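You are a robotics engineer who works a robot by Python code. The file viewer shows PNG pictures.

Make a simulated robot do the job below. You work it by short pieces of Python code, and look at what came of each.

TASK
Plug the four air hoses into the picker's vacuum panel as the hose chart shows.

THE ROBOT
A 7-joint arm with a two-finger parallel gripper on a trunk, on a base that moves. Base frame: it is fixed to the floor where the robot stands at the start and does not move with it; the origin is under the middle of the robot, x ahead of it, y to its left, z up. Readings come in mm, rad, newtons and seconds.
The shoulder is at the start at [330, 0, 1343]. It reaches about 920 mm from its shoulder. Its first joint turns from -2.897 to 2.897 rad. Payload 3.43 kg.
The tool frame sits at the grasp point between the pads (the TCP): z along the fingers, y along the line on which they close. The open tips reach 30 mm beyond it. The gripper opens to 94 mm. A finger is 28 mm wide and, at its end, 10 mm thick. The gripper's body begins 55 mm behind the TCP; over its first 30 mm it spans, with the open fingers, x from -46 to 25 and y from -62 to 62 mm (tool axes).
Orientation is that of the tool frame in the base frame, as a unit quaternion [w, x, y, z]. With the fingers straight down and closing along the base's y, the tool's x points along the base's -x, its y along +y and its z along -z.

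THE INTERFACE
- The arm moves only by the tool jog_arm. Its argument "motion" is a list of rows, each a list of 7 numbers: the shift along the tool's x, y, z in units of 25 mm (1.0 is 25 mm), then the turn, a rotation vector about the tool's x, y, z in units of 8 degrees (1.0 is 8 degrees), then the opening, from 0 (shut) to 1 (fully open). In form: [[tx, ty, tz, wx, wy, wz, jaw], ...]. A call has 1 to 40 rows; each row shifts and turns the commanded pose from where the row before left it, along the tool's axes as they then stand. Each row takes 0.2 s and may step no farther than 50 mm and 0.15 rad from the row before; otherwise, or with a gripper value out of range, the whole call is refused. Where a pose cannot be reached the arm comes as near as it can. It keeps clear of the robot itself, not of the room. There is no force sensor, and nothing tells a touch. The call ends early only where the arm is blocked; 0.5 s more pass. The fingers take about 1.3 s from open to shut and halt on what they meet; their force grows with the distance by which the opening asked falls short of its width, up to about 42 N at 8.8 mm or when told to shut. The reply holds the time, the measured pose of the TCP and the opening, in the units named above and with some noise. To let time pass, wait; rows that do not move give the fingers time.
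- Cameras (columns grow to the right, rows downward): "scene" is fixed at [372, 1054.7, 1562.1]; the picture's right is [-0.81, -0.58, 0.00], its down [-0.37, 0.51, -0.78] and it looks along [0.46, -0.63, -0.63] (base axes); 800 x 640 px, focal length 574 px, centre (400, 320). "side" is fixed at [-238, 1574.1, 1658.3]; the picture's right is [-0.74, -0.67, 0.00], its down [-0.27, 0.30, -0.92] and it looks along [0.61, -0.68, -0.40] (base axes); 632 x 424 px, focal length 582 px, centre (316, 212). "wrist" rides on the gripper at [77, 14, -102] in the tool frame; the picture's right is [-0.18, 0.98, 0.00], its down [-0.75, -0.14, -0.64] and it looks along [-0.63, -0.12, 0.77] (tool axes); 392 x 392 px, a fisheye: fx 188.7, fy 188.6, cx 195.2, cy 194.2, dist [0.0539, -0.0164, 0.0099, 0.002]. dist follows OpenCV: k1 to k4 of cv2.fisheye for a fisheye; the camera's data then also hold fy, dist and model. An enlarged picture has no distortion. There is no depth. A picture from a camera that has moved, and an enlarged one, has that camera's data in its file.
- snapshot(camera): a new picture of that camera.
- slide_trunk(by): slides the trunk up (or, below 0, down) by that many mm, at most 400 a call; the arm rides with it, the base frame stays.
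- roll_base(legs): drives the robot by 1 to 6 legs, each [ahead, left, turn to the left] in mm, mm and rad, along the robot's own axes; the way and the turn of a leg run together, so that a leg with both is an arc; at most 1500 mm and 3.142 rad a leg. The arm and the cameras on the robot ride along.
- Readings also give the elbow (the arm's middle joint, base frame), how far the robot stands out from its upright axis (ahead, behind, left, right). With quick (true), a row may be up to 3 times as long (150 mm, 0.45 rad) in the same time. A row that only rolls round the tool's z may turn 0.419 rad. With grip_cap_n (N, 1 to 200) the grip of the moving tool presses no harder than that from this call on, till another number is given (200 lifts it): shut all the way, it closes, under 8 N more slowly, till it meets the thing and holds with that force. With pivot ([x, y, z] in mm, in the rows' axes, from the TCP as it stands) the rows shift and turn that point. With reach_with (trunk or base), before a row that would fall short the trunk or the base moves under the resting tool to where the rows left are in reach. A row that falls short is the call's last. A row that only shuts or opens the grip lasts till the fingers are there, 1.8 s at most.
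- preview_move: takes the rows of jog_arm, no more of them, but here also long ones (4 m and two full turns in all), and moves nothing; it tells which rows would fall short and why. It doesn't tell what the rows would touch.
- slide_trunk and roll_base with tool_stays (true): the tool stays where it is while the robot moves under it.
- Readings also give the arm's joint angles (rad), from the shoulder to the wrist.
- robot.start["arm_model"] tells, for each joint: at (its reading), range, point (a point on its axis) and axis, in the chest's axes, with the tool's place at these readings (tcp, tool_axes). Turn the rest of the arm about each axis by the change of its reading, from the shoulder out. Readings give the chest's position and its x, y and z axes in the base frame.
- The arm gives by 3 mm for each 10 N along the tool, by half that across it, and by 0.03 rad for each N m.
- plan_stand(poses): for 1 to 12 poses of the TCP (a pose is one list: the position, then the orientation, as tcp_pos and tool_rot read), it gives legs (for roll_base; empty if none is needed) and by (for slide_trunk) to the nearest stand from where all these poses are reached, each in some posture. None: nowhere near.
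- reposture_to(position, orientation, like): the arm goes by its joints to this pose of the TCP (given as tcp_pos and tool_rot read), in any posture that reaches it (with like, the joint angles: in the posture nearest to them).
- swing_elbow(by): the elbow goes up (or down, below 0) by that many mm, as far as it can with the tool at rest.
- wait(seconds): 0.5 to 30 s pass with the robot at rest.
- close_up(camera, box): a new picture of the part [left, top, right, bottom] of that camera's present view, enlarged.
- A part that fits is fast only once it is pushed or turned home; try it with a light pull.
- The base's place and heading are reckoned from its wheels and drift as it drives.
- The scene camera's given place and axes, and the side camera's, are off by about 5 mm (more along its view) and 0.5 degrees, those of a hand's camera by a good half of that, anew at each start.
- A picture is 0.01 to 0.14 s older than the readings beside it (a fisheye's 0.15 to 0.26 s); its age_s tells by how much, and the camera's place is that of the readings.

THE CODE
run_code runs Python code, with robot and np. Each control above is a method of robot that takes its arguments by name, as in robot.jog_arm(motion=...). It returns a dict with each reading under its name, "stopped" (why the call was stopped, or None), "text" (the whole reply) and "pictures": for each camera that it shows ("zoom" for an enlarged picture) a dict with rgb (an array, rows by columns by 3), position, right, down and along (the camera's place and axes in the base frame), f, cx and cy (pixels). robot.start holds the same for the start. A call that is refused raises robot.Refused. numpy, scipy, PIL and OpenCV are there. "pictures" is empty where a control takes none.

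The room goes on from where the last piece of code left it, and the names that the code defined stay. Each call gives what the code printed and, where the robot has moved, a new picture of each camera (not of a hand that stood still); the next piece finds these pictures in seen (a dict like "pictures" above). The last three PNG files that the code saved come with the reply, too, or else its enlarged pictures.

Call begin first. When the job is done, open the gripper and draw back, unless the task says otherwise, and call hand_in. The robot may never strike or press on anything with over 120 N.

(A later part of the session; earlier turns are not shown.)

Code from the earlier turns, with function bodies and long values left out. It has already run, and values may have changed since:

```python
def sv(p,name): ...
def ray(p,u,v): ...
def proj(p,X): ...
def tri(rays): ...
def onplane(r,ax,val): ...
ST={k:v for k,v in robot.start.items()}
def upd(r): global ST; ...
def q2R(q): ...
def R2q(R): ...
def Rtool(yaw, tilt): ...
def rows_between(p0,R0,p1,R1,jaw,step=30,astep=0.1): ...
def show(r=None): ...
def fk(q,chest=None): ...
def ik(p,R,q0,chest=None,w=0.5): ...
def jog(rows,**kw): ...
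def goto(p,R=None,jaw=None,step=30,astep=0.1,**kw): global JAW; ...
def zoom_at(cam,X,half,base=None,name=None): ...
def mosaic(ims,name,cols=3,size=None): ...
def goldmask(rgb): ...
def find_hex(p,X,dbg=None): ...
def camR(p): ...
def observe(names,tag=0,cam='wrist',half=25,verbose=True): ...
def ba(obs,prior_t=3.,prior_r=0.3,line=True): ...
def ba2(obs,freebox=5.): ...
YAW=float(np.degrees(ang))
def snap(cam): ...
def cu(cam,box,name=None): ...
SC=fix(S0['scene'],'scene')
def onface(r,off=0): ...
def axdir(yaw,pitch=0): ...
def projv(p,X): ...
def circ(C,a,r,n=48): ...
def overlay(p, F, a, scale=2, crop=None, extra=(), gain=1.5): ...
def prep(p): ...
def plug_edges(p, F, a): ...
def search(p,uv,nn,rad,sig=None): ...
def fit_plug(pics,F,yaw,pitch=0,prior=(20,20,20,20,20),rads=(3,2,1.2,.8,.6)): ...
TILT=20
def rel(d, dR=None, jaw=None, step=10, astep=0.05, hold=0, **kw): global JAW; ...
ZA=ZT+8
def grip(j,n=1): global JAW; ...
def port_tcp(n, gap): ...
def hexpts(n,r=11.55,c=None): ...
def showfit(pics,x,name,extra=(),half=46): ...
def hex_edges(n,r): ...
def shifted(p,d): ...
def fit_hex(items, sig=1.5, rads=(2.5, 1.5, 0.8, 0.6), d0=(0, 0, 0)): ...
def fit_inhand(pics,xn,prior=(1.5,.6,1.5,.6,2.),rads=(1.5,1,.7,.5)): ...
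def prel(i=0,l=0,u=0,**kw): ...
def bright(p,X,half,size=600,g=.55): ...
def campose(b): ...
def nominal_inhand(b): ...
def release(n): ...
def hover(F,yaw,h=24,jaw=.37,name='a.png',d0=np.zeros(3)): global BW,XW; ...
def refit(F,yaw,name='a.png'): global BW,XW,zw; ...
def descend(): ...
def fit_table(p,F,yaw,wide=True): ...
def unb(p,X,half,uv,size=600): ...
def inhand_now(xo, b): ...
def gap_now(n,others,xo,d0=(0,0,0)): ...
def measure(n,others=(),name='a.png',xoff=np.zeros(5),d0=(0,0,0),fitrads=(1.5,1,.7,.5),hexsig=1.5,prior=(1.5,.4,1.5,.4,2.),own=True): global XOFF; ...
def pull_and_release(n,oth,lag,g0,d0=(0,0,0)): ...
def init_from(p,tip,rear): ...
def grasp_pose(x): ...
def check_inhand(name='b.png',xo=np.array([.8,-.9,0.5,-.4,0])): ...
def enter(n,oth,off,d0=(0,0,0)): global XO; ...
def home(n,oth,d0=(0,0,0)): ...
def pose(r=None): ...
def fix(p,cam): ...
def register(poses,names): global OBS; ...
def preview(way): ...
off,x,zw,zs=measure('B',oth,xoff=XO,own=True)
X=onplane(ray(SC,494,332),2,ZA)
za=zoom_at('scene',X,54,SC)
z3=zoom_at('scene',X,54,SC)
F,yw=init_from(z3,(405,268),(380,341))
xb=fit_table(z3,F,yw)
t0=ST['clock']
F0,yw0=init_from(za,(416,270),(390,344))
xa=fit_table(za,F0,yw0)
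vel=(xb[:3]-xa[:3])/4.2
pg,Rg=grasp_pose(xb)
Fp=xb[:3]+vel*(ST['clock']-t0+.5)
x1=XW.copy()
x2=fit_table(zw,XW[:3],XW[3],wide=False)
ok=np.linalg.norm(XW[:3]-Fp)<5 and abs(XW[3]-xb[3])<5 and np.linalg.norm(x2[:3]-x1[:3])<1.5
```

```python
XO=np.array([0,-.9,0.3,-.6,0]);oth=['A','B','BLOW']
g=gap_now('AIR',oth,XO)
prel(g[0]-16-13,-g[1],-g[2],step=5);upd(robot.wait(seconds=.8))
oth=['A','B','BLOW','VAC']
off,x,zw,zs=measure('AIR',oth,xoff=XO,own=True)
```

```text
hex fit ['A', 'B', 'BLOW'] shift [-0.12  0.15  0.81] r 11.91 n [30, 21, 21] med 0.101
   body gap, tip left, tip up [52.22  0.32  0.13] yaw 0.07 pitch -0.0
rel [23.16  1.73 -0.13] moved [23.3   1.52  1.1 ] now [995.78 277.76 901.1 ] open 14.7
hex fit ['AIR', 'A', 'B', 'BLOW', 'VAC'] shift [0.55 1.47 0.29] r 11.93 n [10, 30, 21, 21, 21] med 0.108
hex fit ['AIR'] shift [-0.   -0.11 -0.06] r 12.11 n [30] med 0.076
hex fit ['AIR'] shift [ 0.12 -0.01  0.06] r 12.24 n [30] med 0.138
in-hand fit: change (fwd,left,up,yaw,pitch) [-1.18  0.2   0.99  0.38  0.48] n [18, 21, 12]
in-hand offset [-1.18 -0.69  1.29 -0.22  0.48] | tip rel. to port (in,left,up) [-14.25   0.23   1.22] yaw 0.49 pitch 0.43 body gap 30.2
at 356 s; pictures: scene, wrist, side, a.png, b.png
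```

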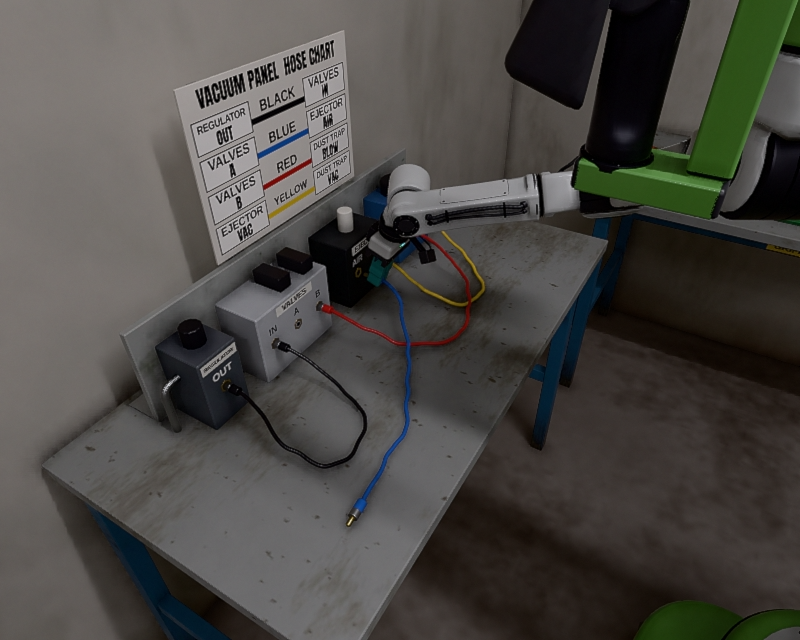

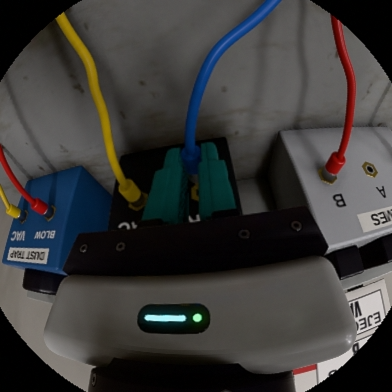

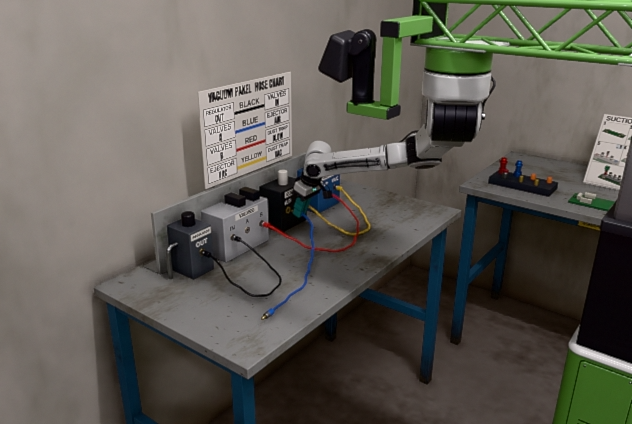

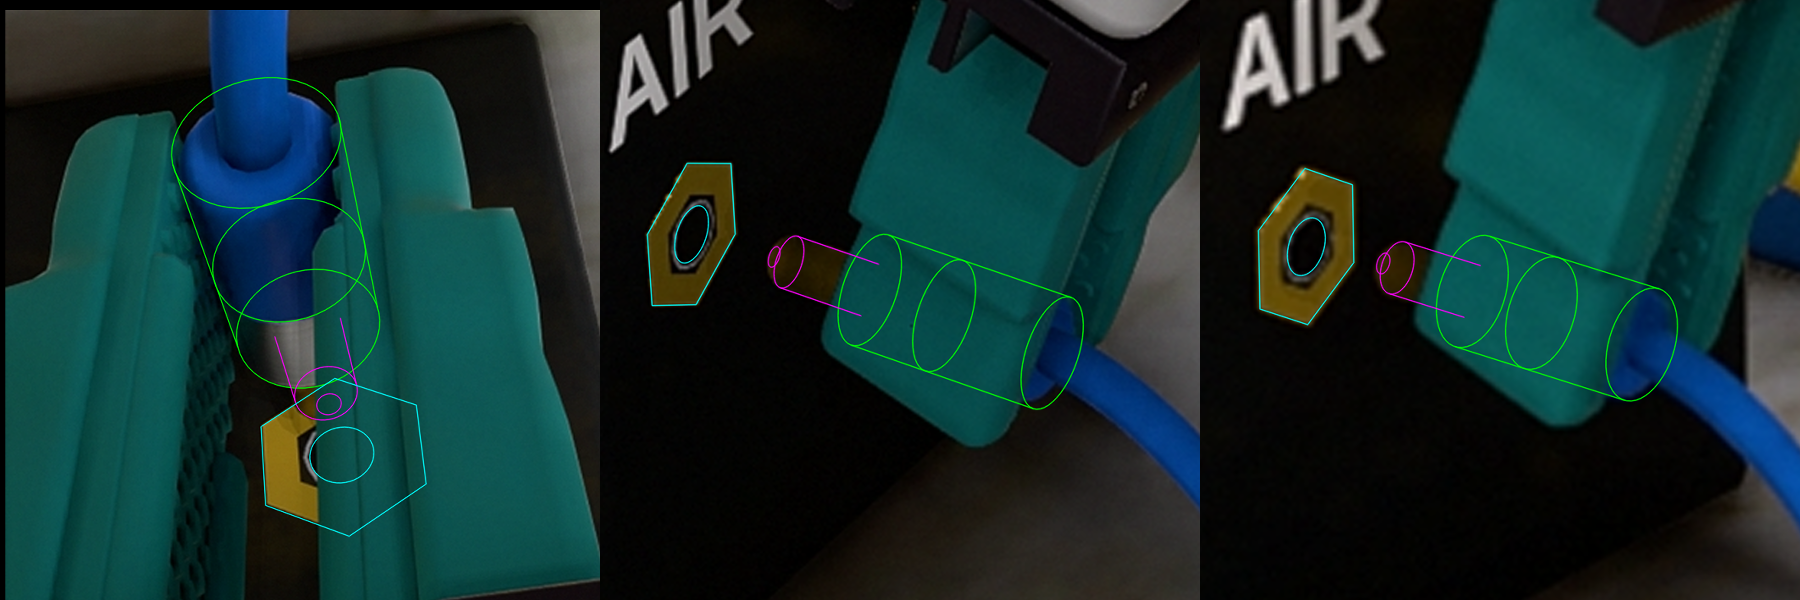

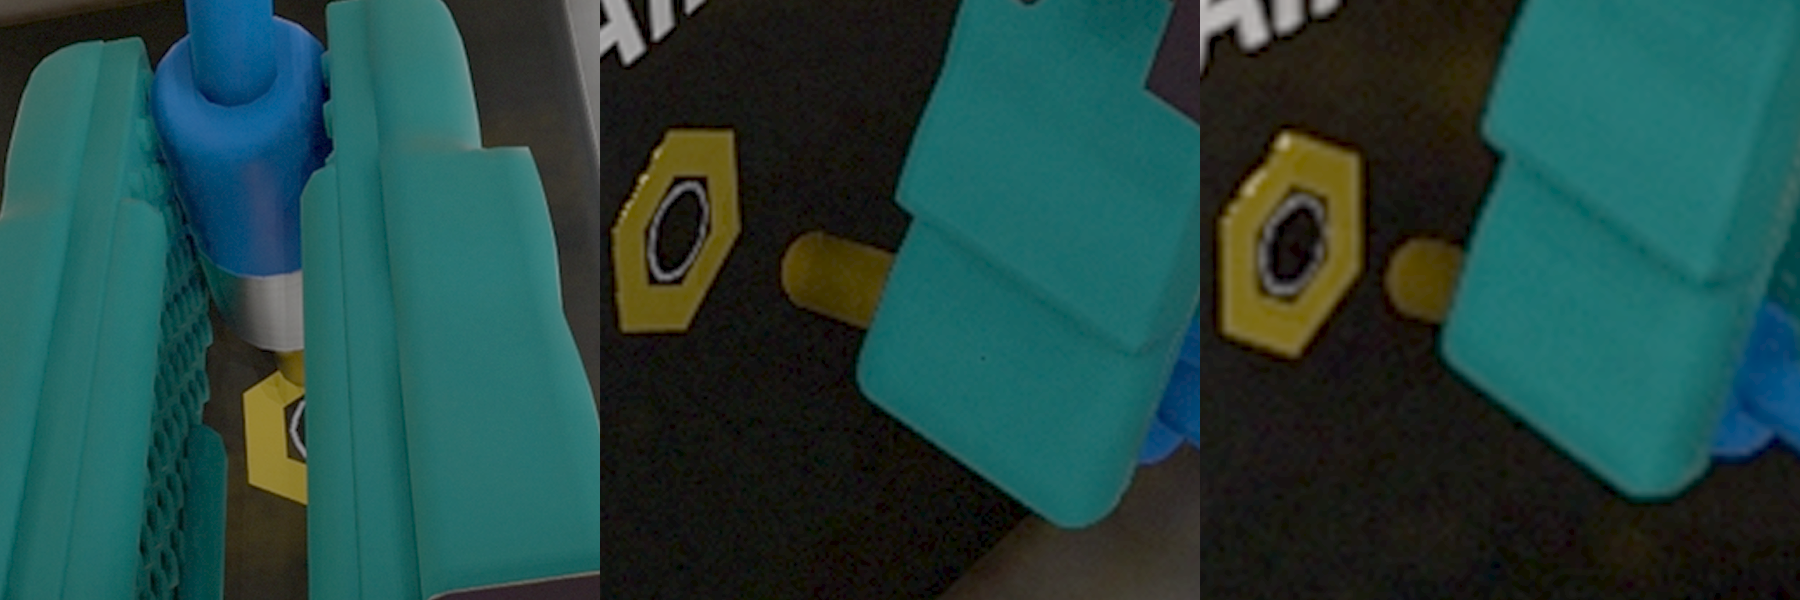

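```python
_=enter('AIR',oth,off)
```

```text
rel [10.72  0.72 -1.22] moved [11.6   1.61 -3.  ] now [1007.68  279.57  898.3 ] open 14.7
hex fit ['A', 'B', 'BLOW', 'VAC'] shift [-0.09  0.65 -0.16] r 11.93 n [30, 21, 13, 17] med 0.076
   body gap, tip left, tip up [19.76 -0.25 -0.33] yaw 0.42 pitch 0.52
rel [-0.02  0.2   0.27] moved [-0.1 -0.   0. ] now [1007.48  279.47  898.4 ] open 14.7
rel [9.72 0.86 0.  ] moved [8.2  0.71 1.5 ] now [1015.68  280.17  899.9 ] open 14.7
hex fit ['A', 'B', 'BLOW', 'VAC'] shift [-0.12  0.5   0.65] r 11.92 n [30, 21, 14, 17] med 0.088
in-hand offset [-1.18 -0.69  1.29 -0.22  0.48] | tip rel. to port (in,left,up) [4.88 0.46 0.32] yaw 0.47 pitch 0.39 body gap 11.1
at 360 s; pictures: scene, wrist, side, a.png, b.png
```

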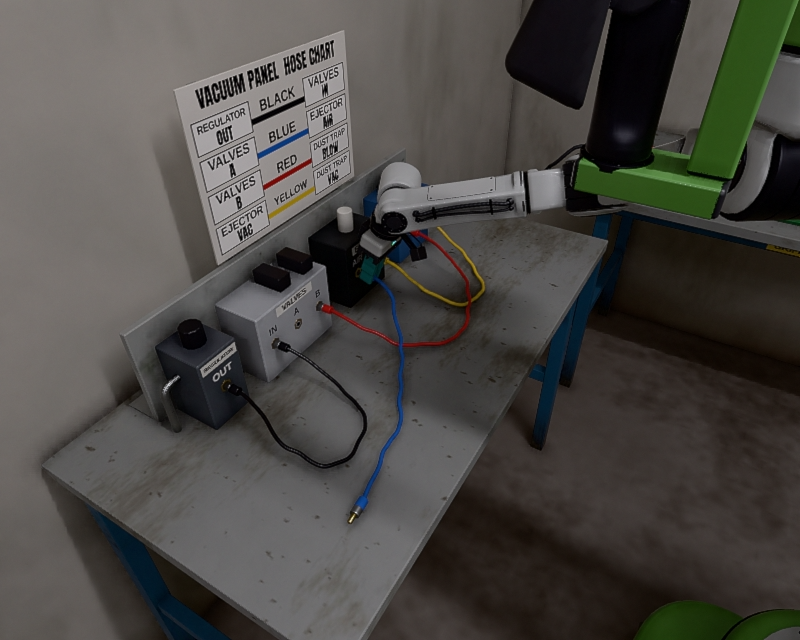

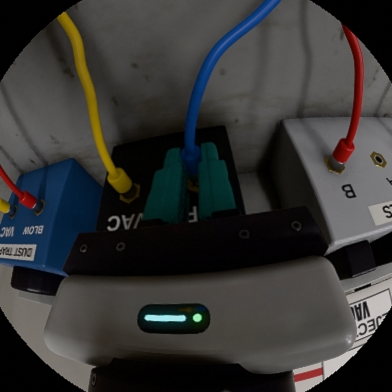

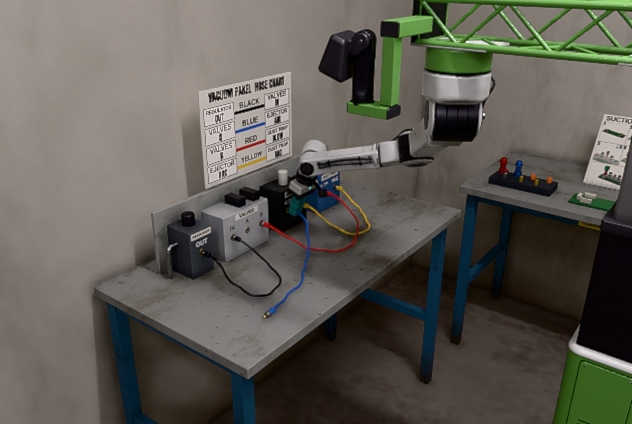

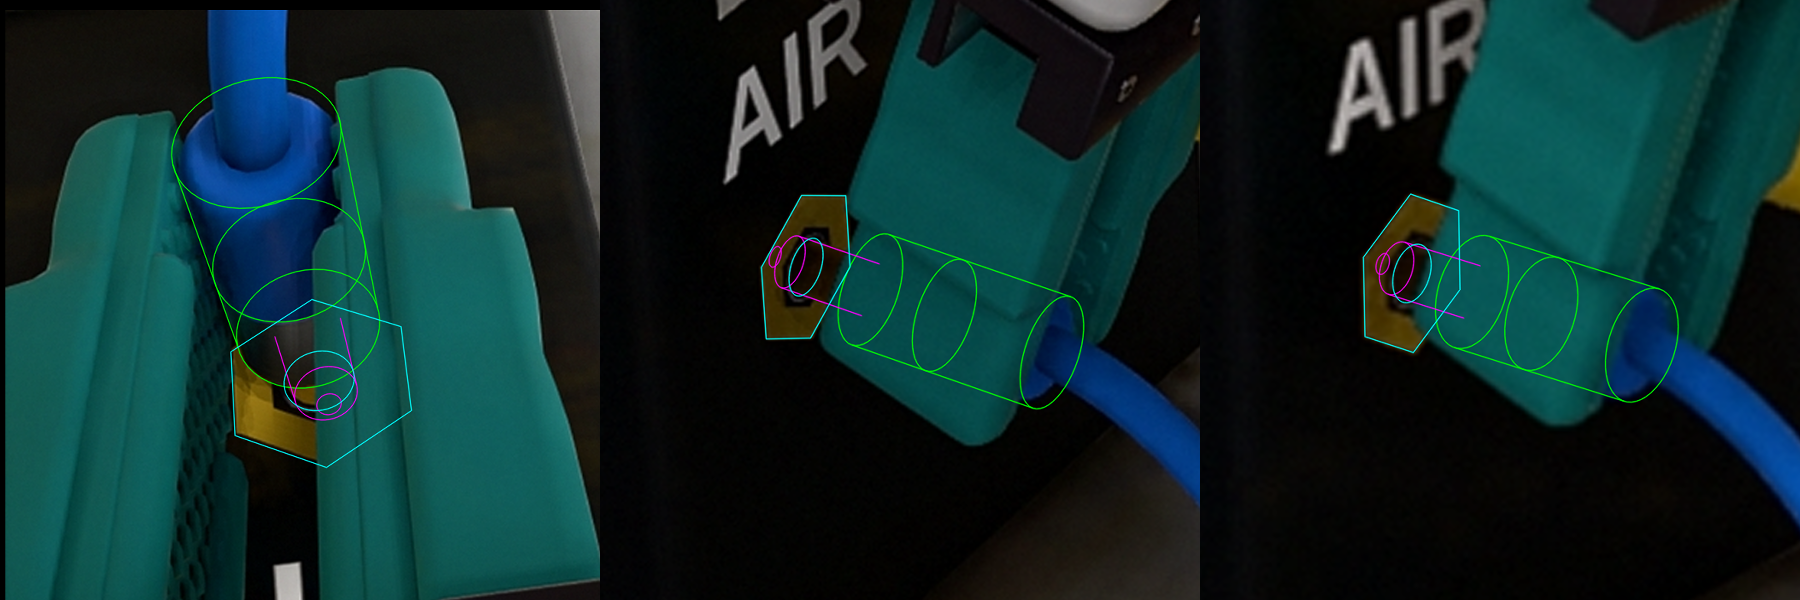

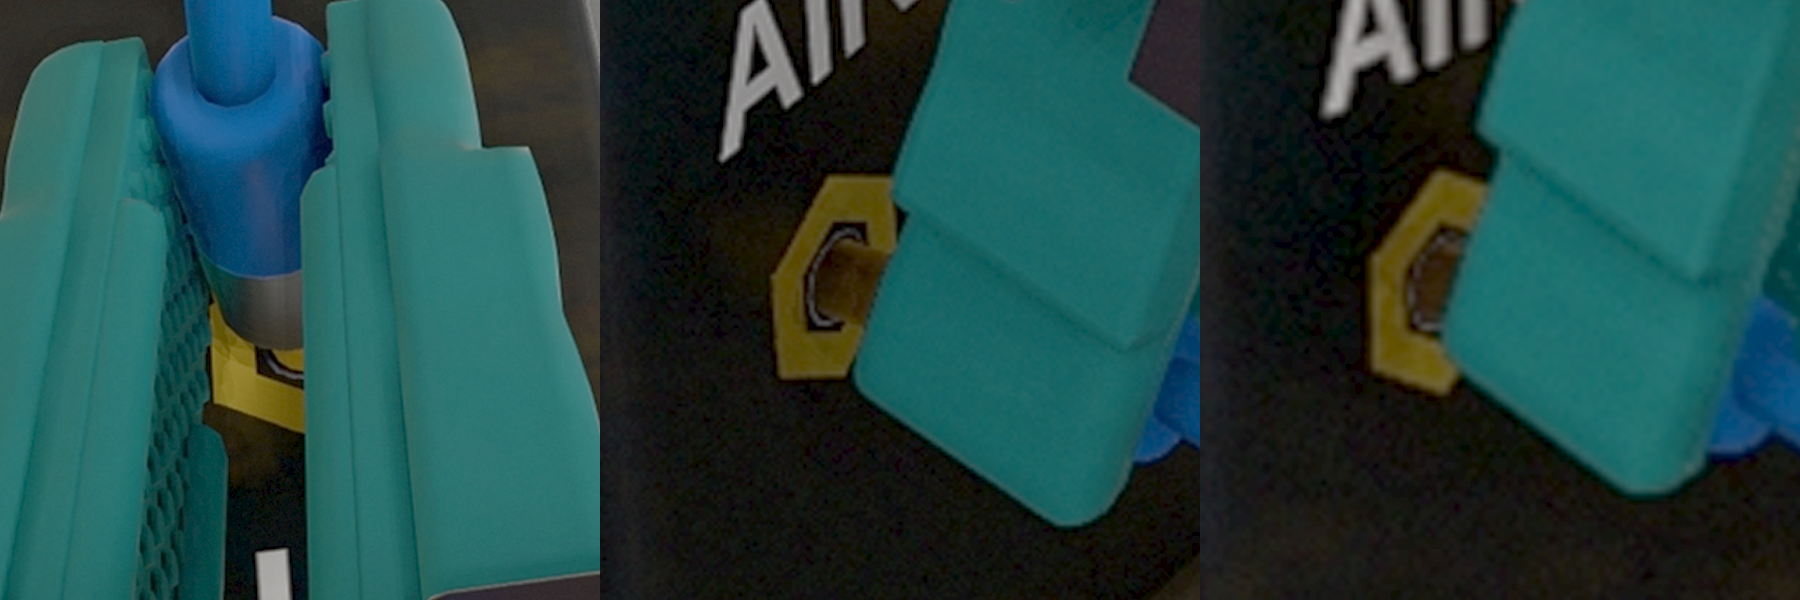

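```python
home('AIR',oth)
```

```text
rel [7.97 0.71 0.  ] moved [ 5.3  0.3 -0.8] now [1021.08  280.48  899.1 ] open 14.7
hex fit ['A', 'B', 'BLOW', 'VAC'] shift [ 0.01 -0.19  0.74] r 11.98 n [30, 21, 21, 21] med 0.08
   body gap, tip left, tip up [5.39 0.44 0.42] yaw 0.49 pitch 0.07
rel [4.98 0.44 0.  ] moved [ 4.4 -0.1  2.3] now [1025.58  280.48  901.5 ] open 14.7
hex fit ['A', 'B', 'BLOW', 'VAC'] shift [0.26 0.31 0.25] r 11.95 n [30, 21, 20, 21] med 0.122
   body gap, tip left, tip up [0.65 0.34 0.34] yaw 0.54 pitch 0.0
rel [1.99 0.18 0.  ] moved [0.1 0.  0.1] now [1025.68  280.48  901.6 ] open 14.7
hex fit ['A', 'B', 'BLOW', 'VAC'] shift [-0.83  0.05 -0.25] r 11.92 n [30, 21, 10, 17] med 0.074
   body gap, tip left, tip up [0.95 0.29 0.24] yaw 0.35 pitch -0.23
gaps [np.float64(5.387511483793278), np.float64(0.6461048871756925), np.float64(0.9486988013972242)] commanded -5.0
rel [-7.52 -0.67  0.  ] moved [-0.5 -0.  -0.6] now [1025.28  280.58  901.  ] open 14.7
hex fit ['A', 'B', 'BLOW', 'VAC'] shift [-1.22  0.72  1.03] r 11.93 n [30, 21, 10, 17] med 0.089
   body gap, tip left, tip up [0.9  0.37 0.35] yaw 0.4 pitch 0.98
rel [1.59 0.14 0.  ] moved [ 0.1 -0.1  0. ] now [1025.28  280.48  901.  ] open 14.7
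opening 33.9 [1025.5, 280.5, 899.6]
rel [-17.93  -1.59  42.  ] moved [-17.6   -0.81  41.7 ] now [1007.48  279.57  941.2 ] open 33.9
rel [-44.82  -3.97  25.  ] moved [-44.7   -4.43  25.9 ] now [962.78 275.14 967.1 ] open 33.9
at 372 s; pictures: scene, wrist, side, a.png, b.png
```

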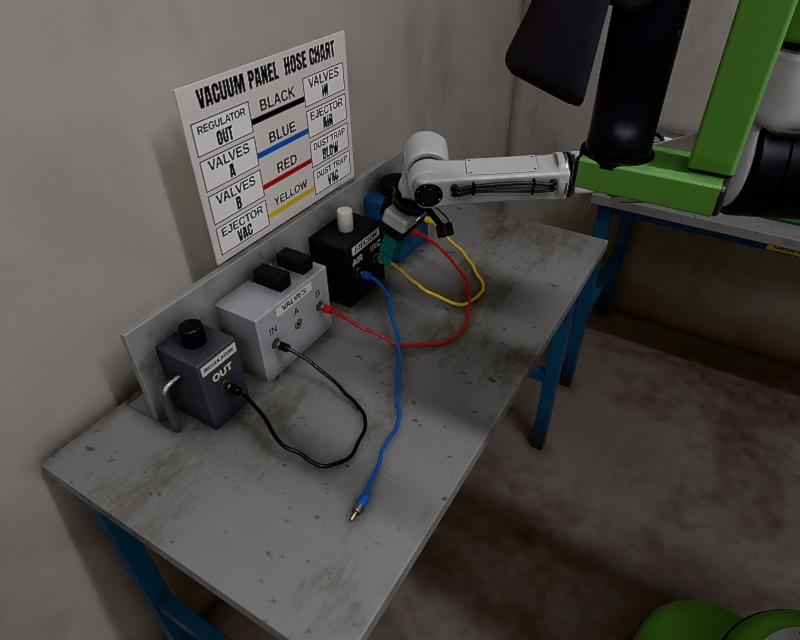

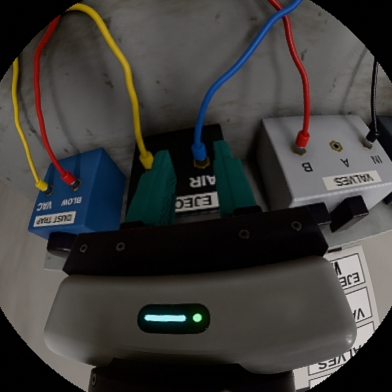

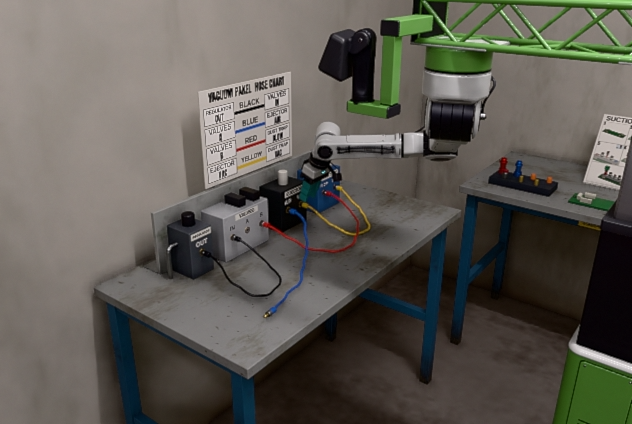

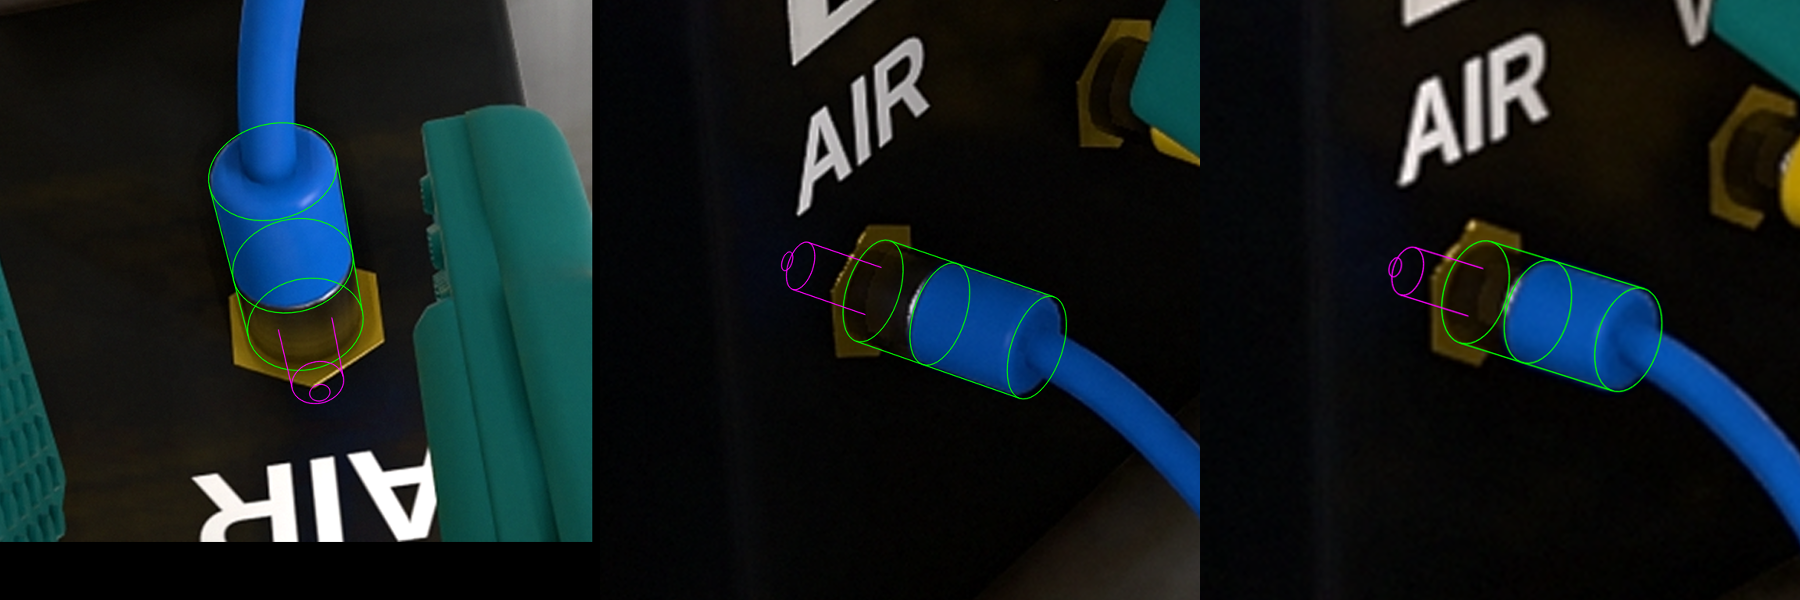

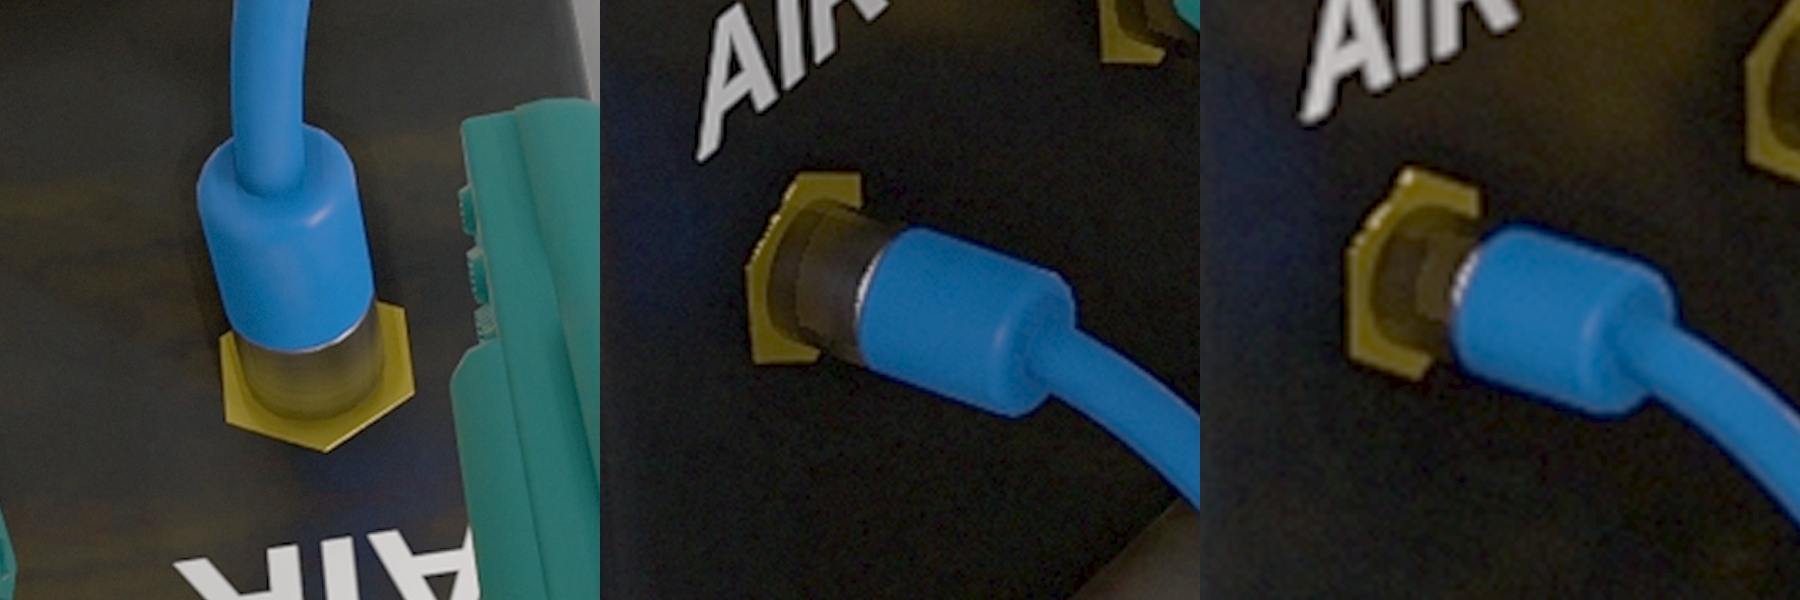

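```python
goto([830,420,985],Rtool(40,TILT),step=25)
X=onplane(ray(SC,360,507),2,ZA);print(X)
z2=zoom_at('scene',X,54,SC,name='a.png')
```

```text
goto [830. 420. 985.] err [0.09 1.55 0.2 ] rot err deg [-0.03  0.17 -0.43] open 33.9
[720.12 687.7  809.  ]
at 374 s; pictures: scene, wrist, side, a.png
```

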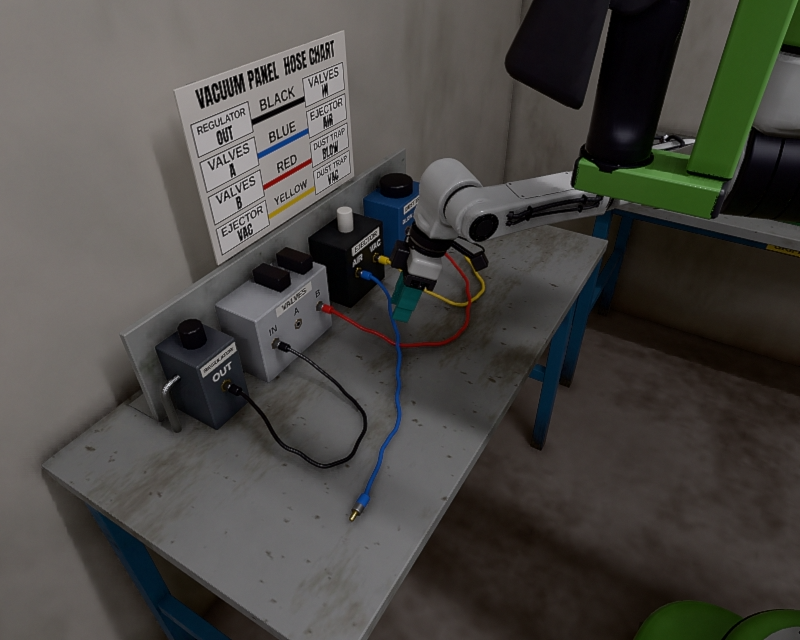

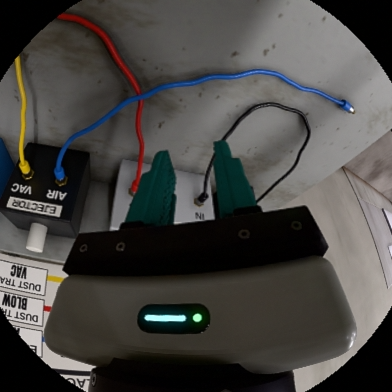

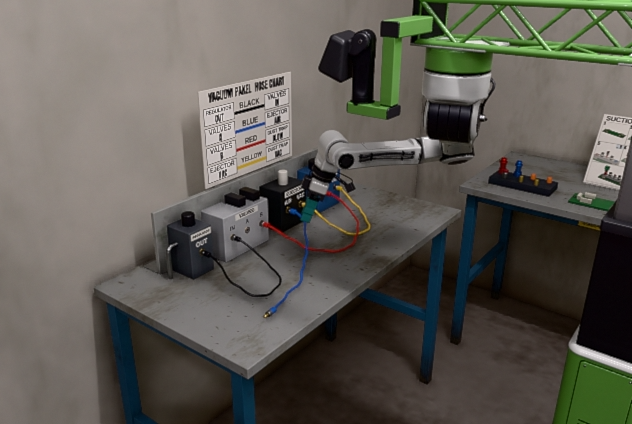

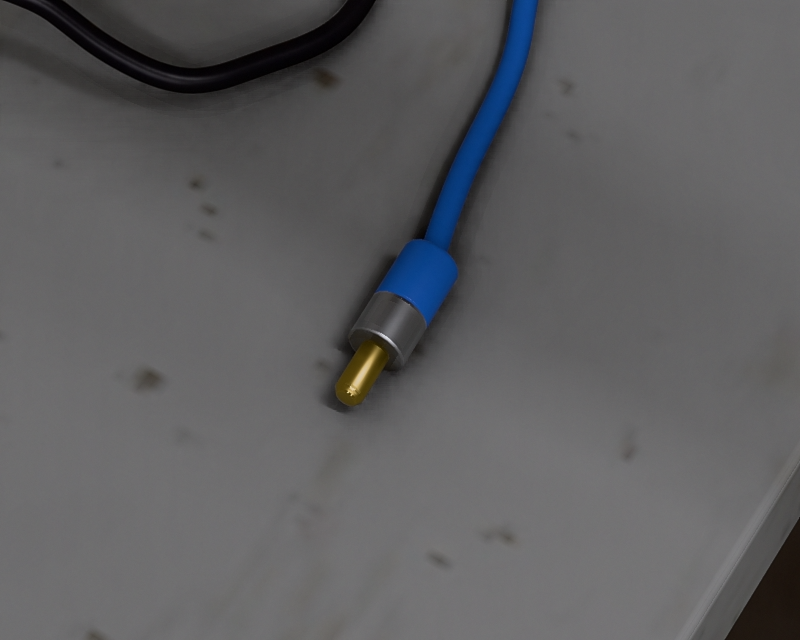

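```python
F,yw=init_from(z2,(351,390),(434,256));xb=fit_table(z2,F,yw)
pg,Rg=grasp_pose(xb)
preview([(pg+[0,0,80],Rg),(pg,Rg)])
goto(pg+[0,0,80],Rg,step=22)
hover(xb[:3],xb[3]);show()
```

```text
length 42.74119238510688
plug fit [719.49 698.34 809.    99.9    0.01] n [62] med res mm 0.076
on table [719.48 698.34 809.    99.9    0.  ]
every row is in reach
goto [724.04 672.23 914.2 ] err [-0.61  0.25  0.4 ] rot err deg [-0.4   0.07 -0.2 ] open 33.9
goto [724.04 672.23 858.2 ] err [ 0.59 -1.95 -1.  ] rot err deg [ 0.2  -0.07  0.42] open 34.6
plug fit [718.88 698.86 808.99  99.78  -0.01] n [63] med res mm 0.034
on table [718.88 698.85 809.    99.78   0.  ]
clock 379.5; tcp_pos [725.3, 670.7, 857.6]; tool_rot [-0.114, 0.755, -0.631, -0.135]; opening 34.6; joint angles [0.73, 1.007, -2.096, 2.012, 0.897, -1.066, -0.187]; elbow [647.9, 279.7, 1132.4]; trunk travel left (down, up) [-539.0, 71.0]; robot x, y, heading [57.9, 405.0, 0.087]; chest position [386.6, 436.3, 1345.3];
at 380 s; pictures: scene, wrist, side, a.png
```

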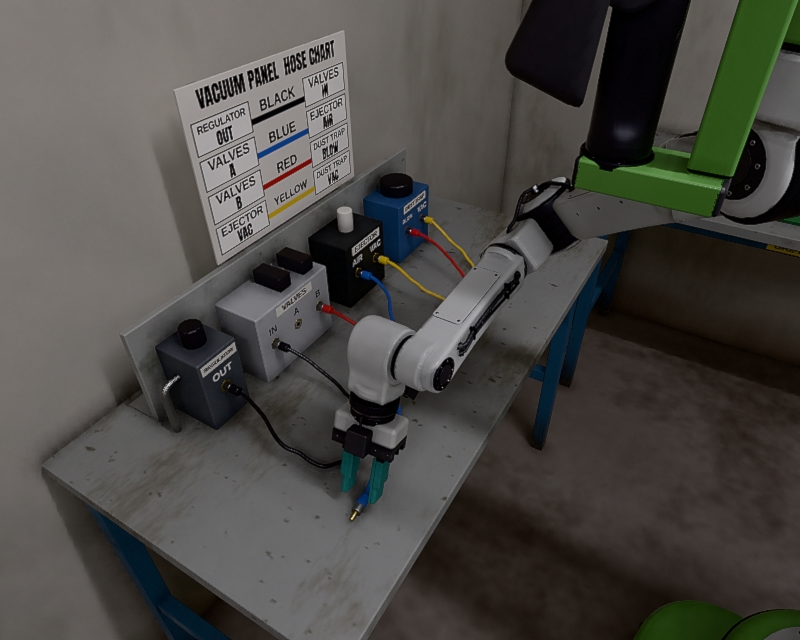

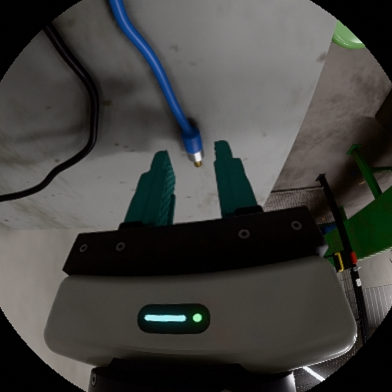

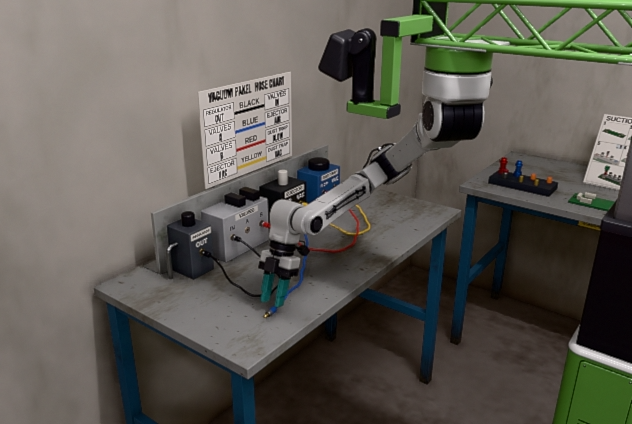

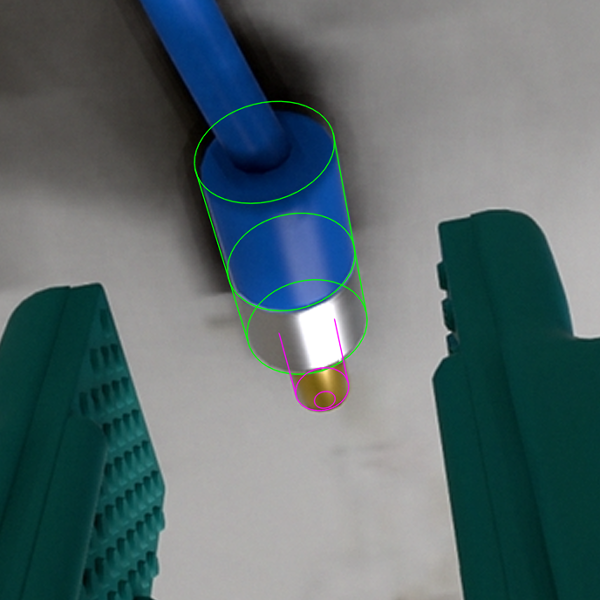

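```python
XW[:3]-=1.2*axdir(XW[3])
descend();grip(0.0)
rel([5,-12,45],step=8);upd(robot.wait(seconds=.5));check_inhand('a.png')
goto([780,580,935],Rtool(85,TILT),step=12,astep=.07)
goto([860,495,935],Rtool(35,TILT),step=12,astep=.07)
goto(port_tcp('A',35),Rtool(YAW+.5,TILT),step=12,astep=.07);upd(robot.wait(seconds=.8));check_inhand('b.png')
```

```text
descend [ -0.46   2.21 -24.24] dyaw -0.62
rel [-0.46  2.21  0.  ] moved [-1.1  2.5  0. ] now [723.52 672.88 857.5 ] open 34.6
rel [  0.     0.   -24.24] moved [  1.    1.3 -23.6] now [724.52 674.18 833.9 ] open 34.6
opening 14.8 [725.4, 674.5, 833.8]
rel [  5. -12.  45.] moved [  5.31 -13.9   46.6 ] now [730.03 660.29 880.3 ] open 14.8
goto [780. 580. 935.] err [-2.02  2.12 -2.4 ] rot err deg [ 0.06 -0.05 -0.32] open 14.8
goto [860. 495. 935.] err [ 0.64 -2.13  1.1 ] rot err deg [-0.06  0.05  0.14] open 14.8
goto [956.74 476.22 901.57] err [0.01 1.02 0.33] rot err deg [-0.26 -0.31  0.02] open 14.8
at 394 s; pictures: scene, wrist, side, a.png, b.png
```

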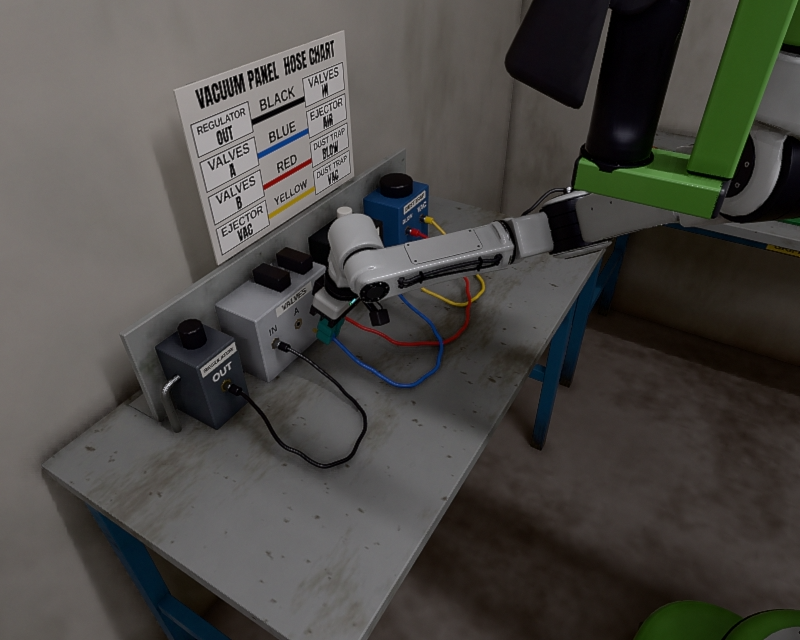

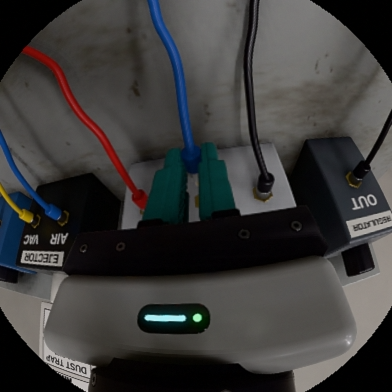

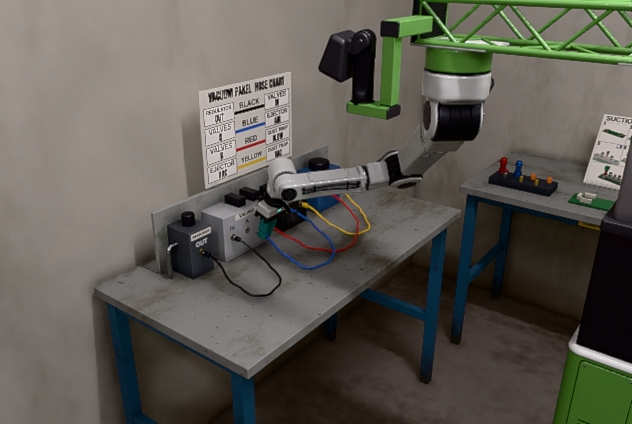

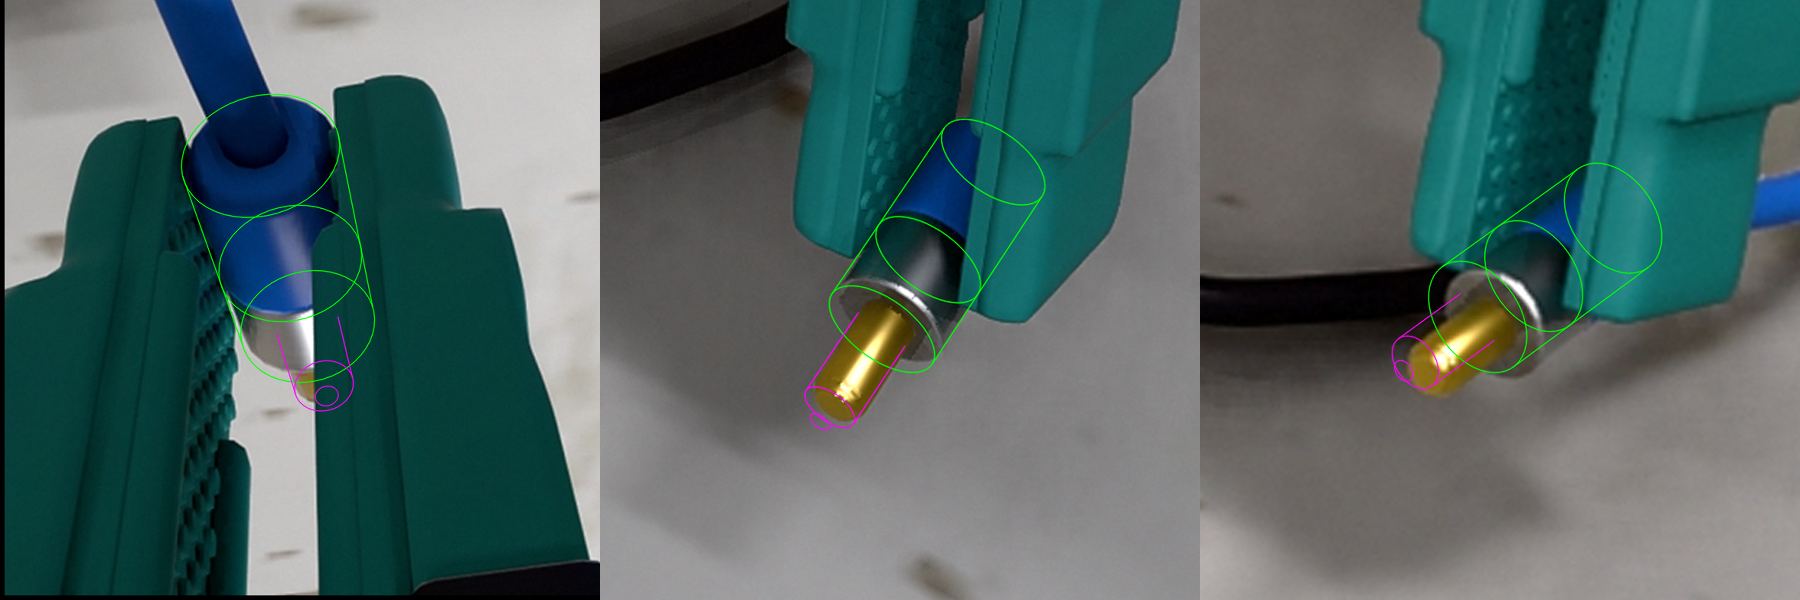

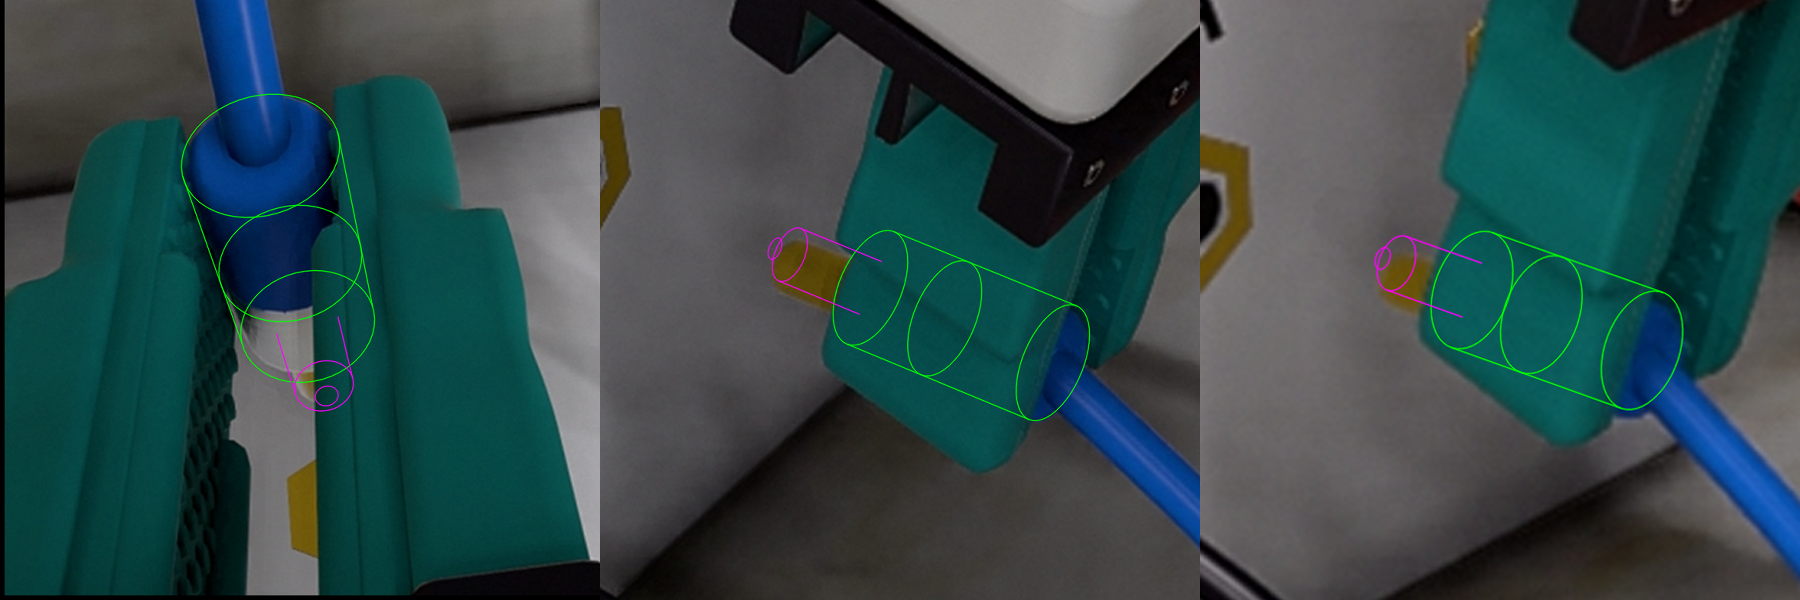

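```python
XO=np.array([-.7,-.8,-0.2,-.5,0]);oth=['IN','OUT','AIR']
g=gap_now('A',oth,XO)
prel(g[0]-16-13,-g[1],-g[2],step=5);upd(robot.wait(seconds=.8))
oth=['IN','OUT','AIR','B']
off,x,zw,zs=measure('A',oth,xoff=XO,own=True)
```

```text
hex fit ['IN', 'OUT', 'AIR'] shift [-0.15 -0.18 -1.25] r 11.98 n [20, 22, 20] med 0.109
   body gap, tip left, tip up [52.53  0.44  1.47] yaw 0.12 pitch 0.27
rel [23.47  1.64 -1.47] moved [24.1   2.02 -2.4 ] now [980.35 479.25 900.2 ] open 14.8
hex fit ['A', 'IN', 'OUT', 'AIR', 'B'] shift [-0.38 -0.28  0.22] r 12.02 n [11, 20, 22, 21, 14] med 0.067
hex fit ['A'] shift [ 0.02 -0.   -0.14] r 11.9 n [30] med 0.008
hex fit ['A'] shift [ 0.19  0.12 -0.01] r 11.77 n [30] med 0.018
in-hand fit: change (fwd,left,up,yaw,pitch) [ 0.53  0.07 -0.18 -0.18 -0.66] n [17, 16, 10]
in-hand offset [-0.17 -0.74 -0.39 -0.68 -0.66] | tip rel. to port (in,left,up) [-12.43   0.29  -1.22] yaw 0.0 pitch -0.33 body gap 28.4
at 396 s; pictures: scene, wrist, side, a.png, b.png
```

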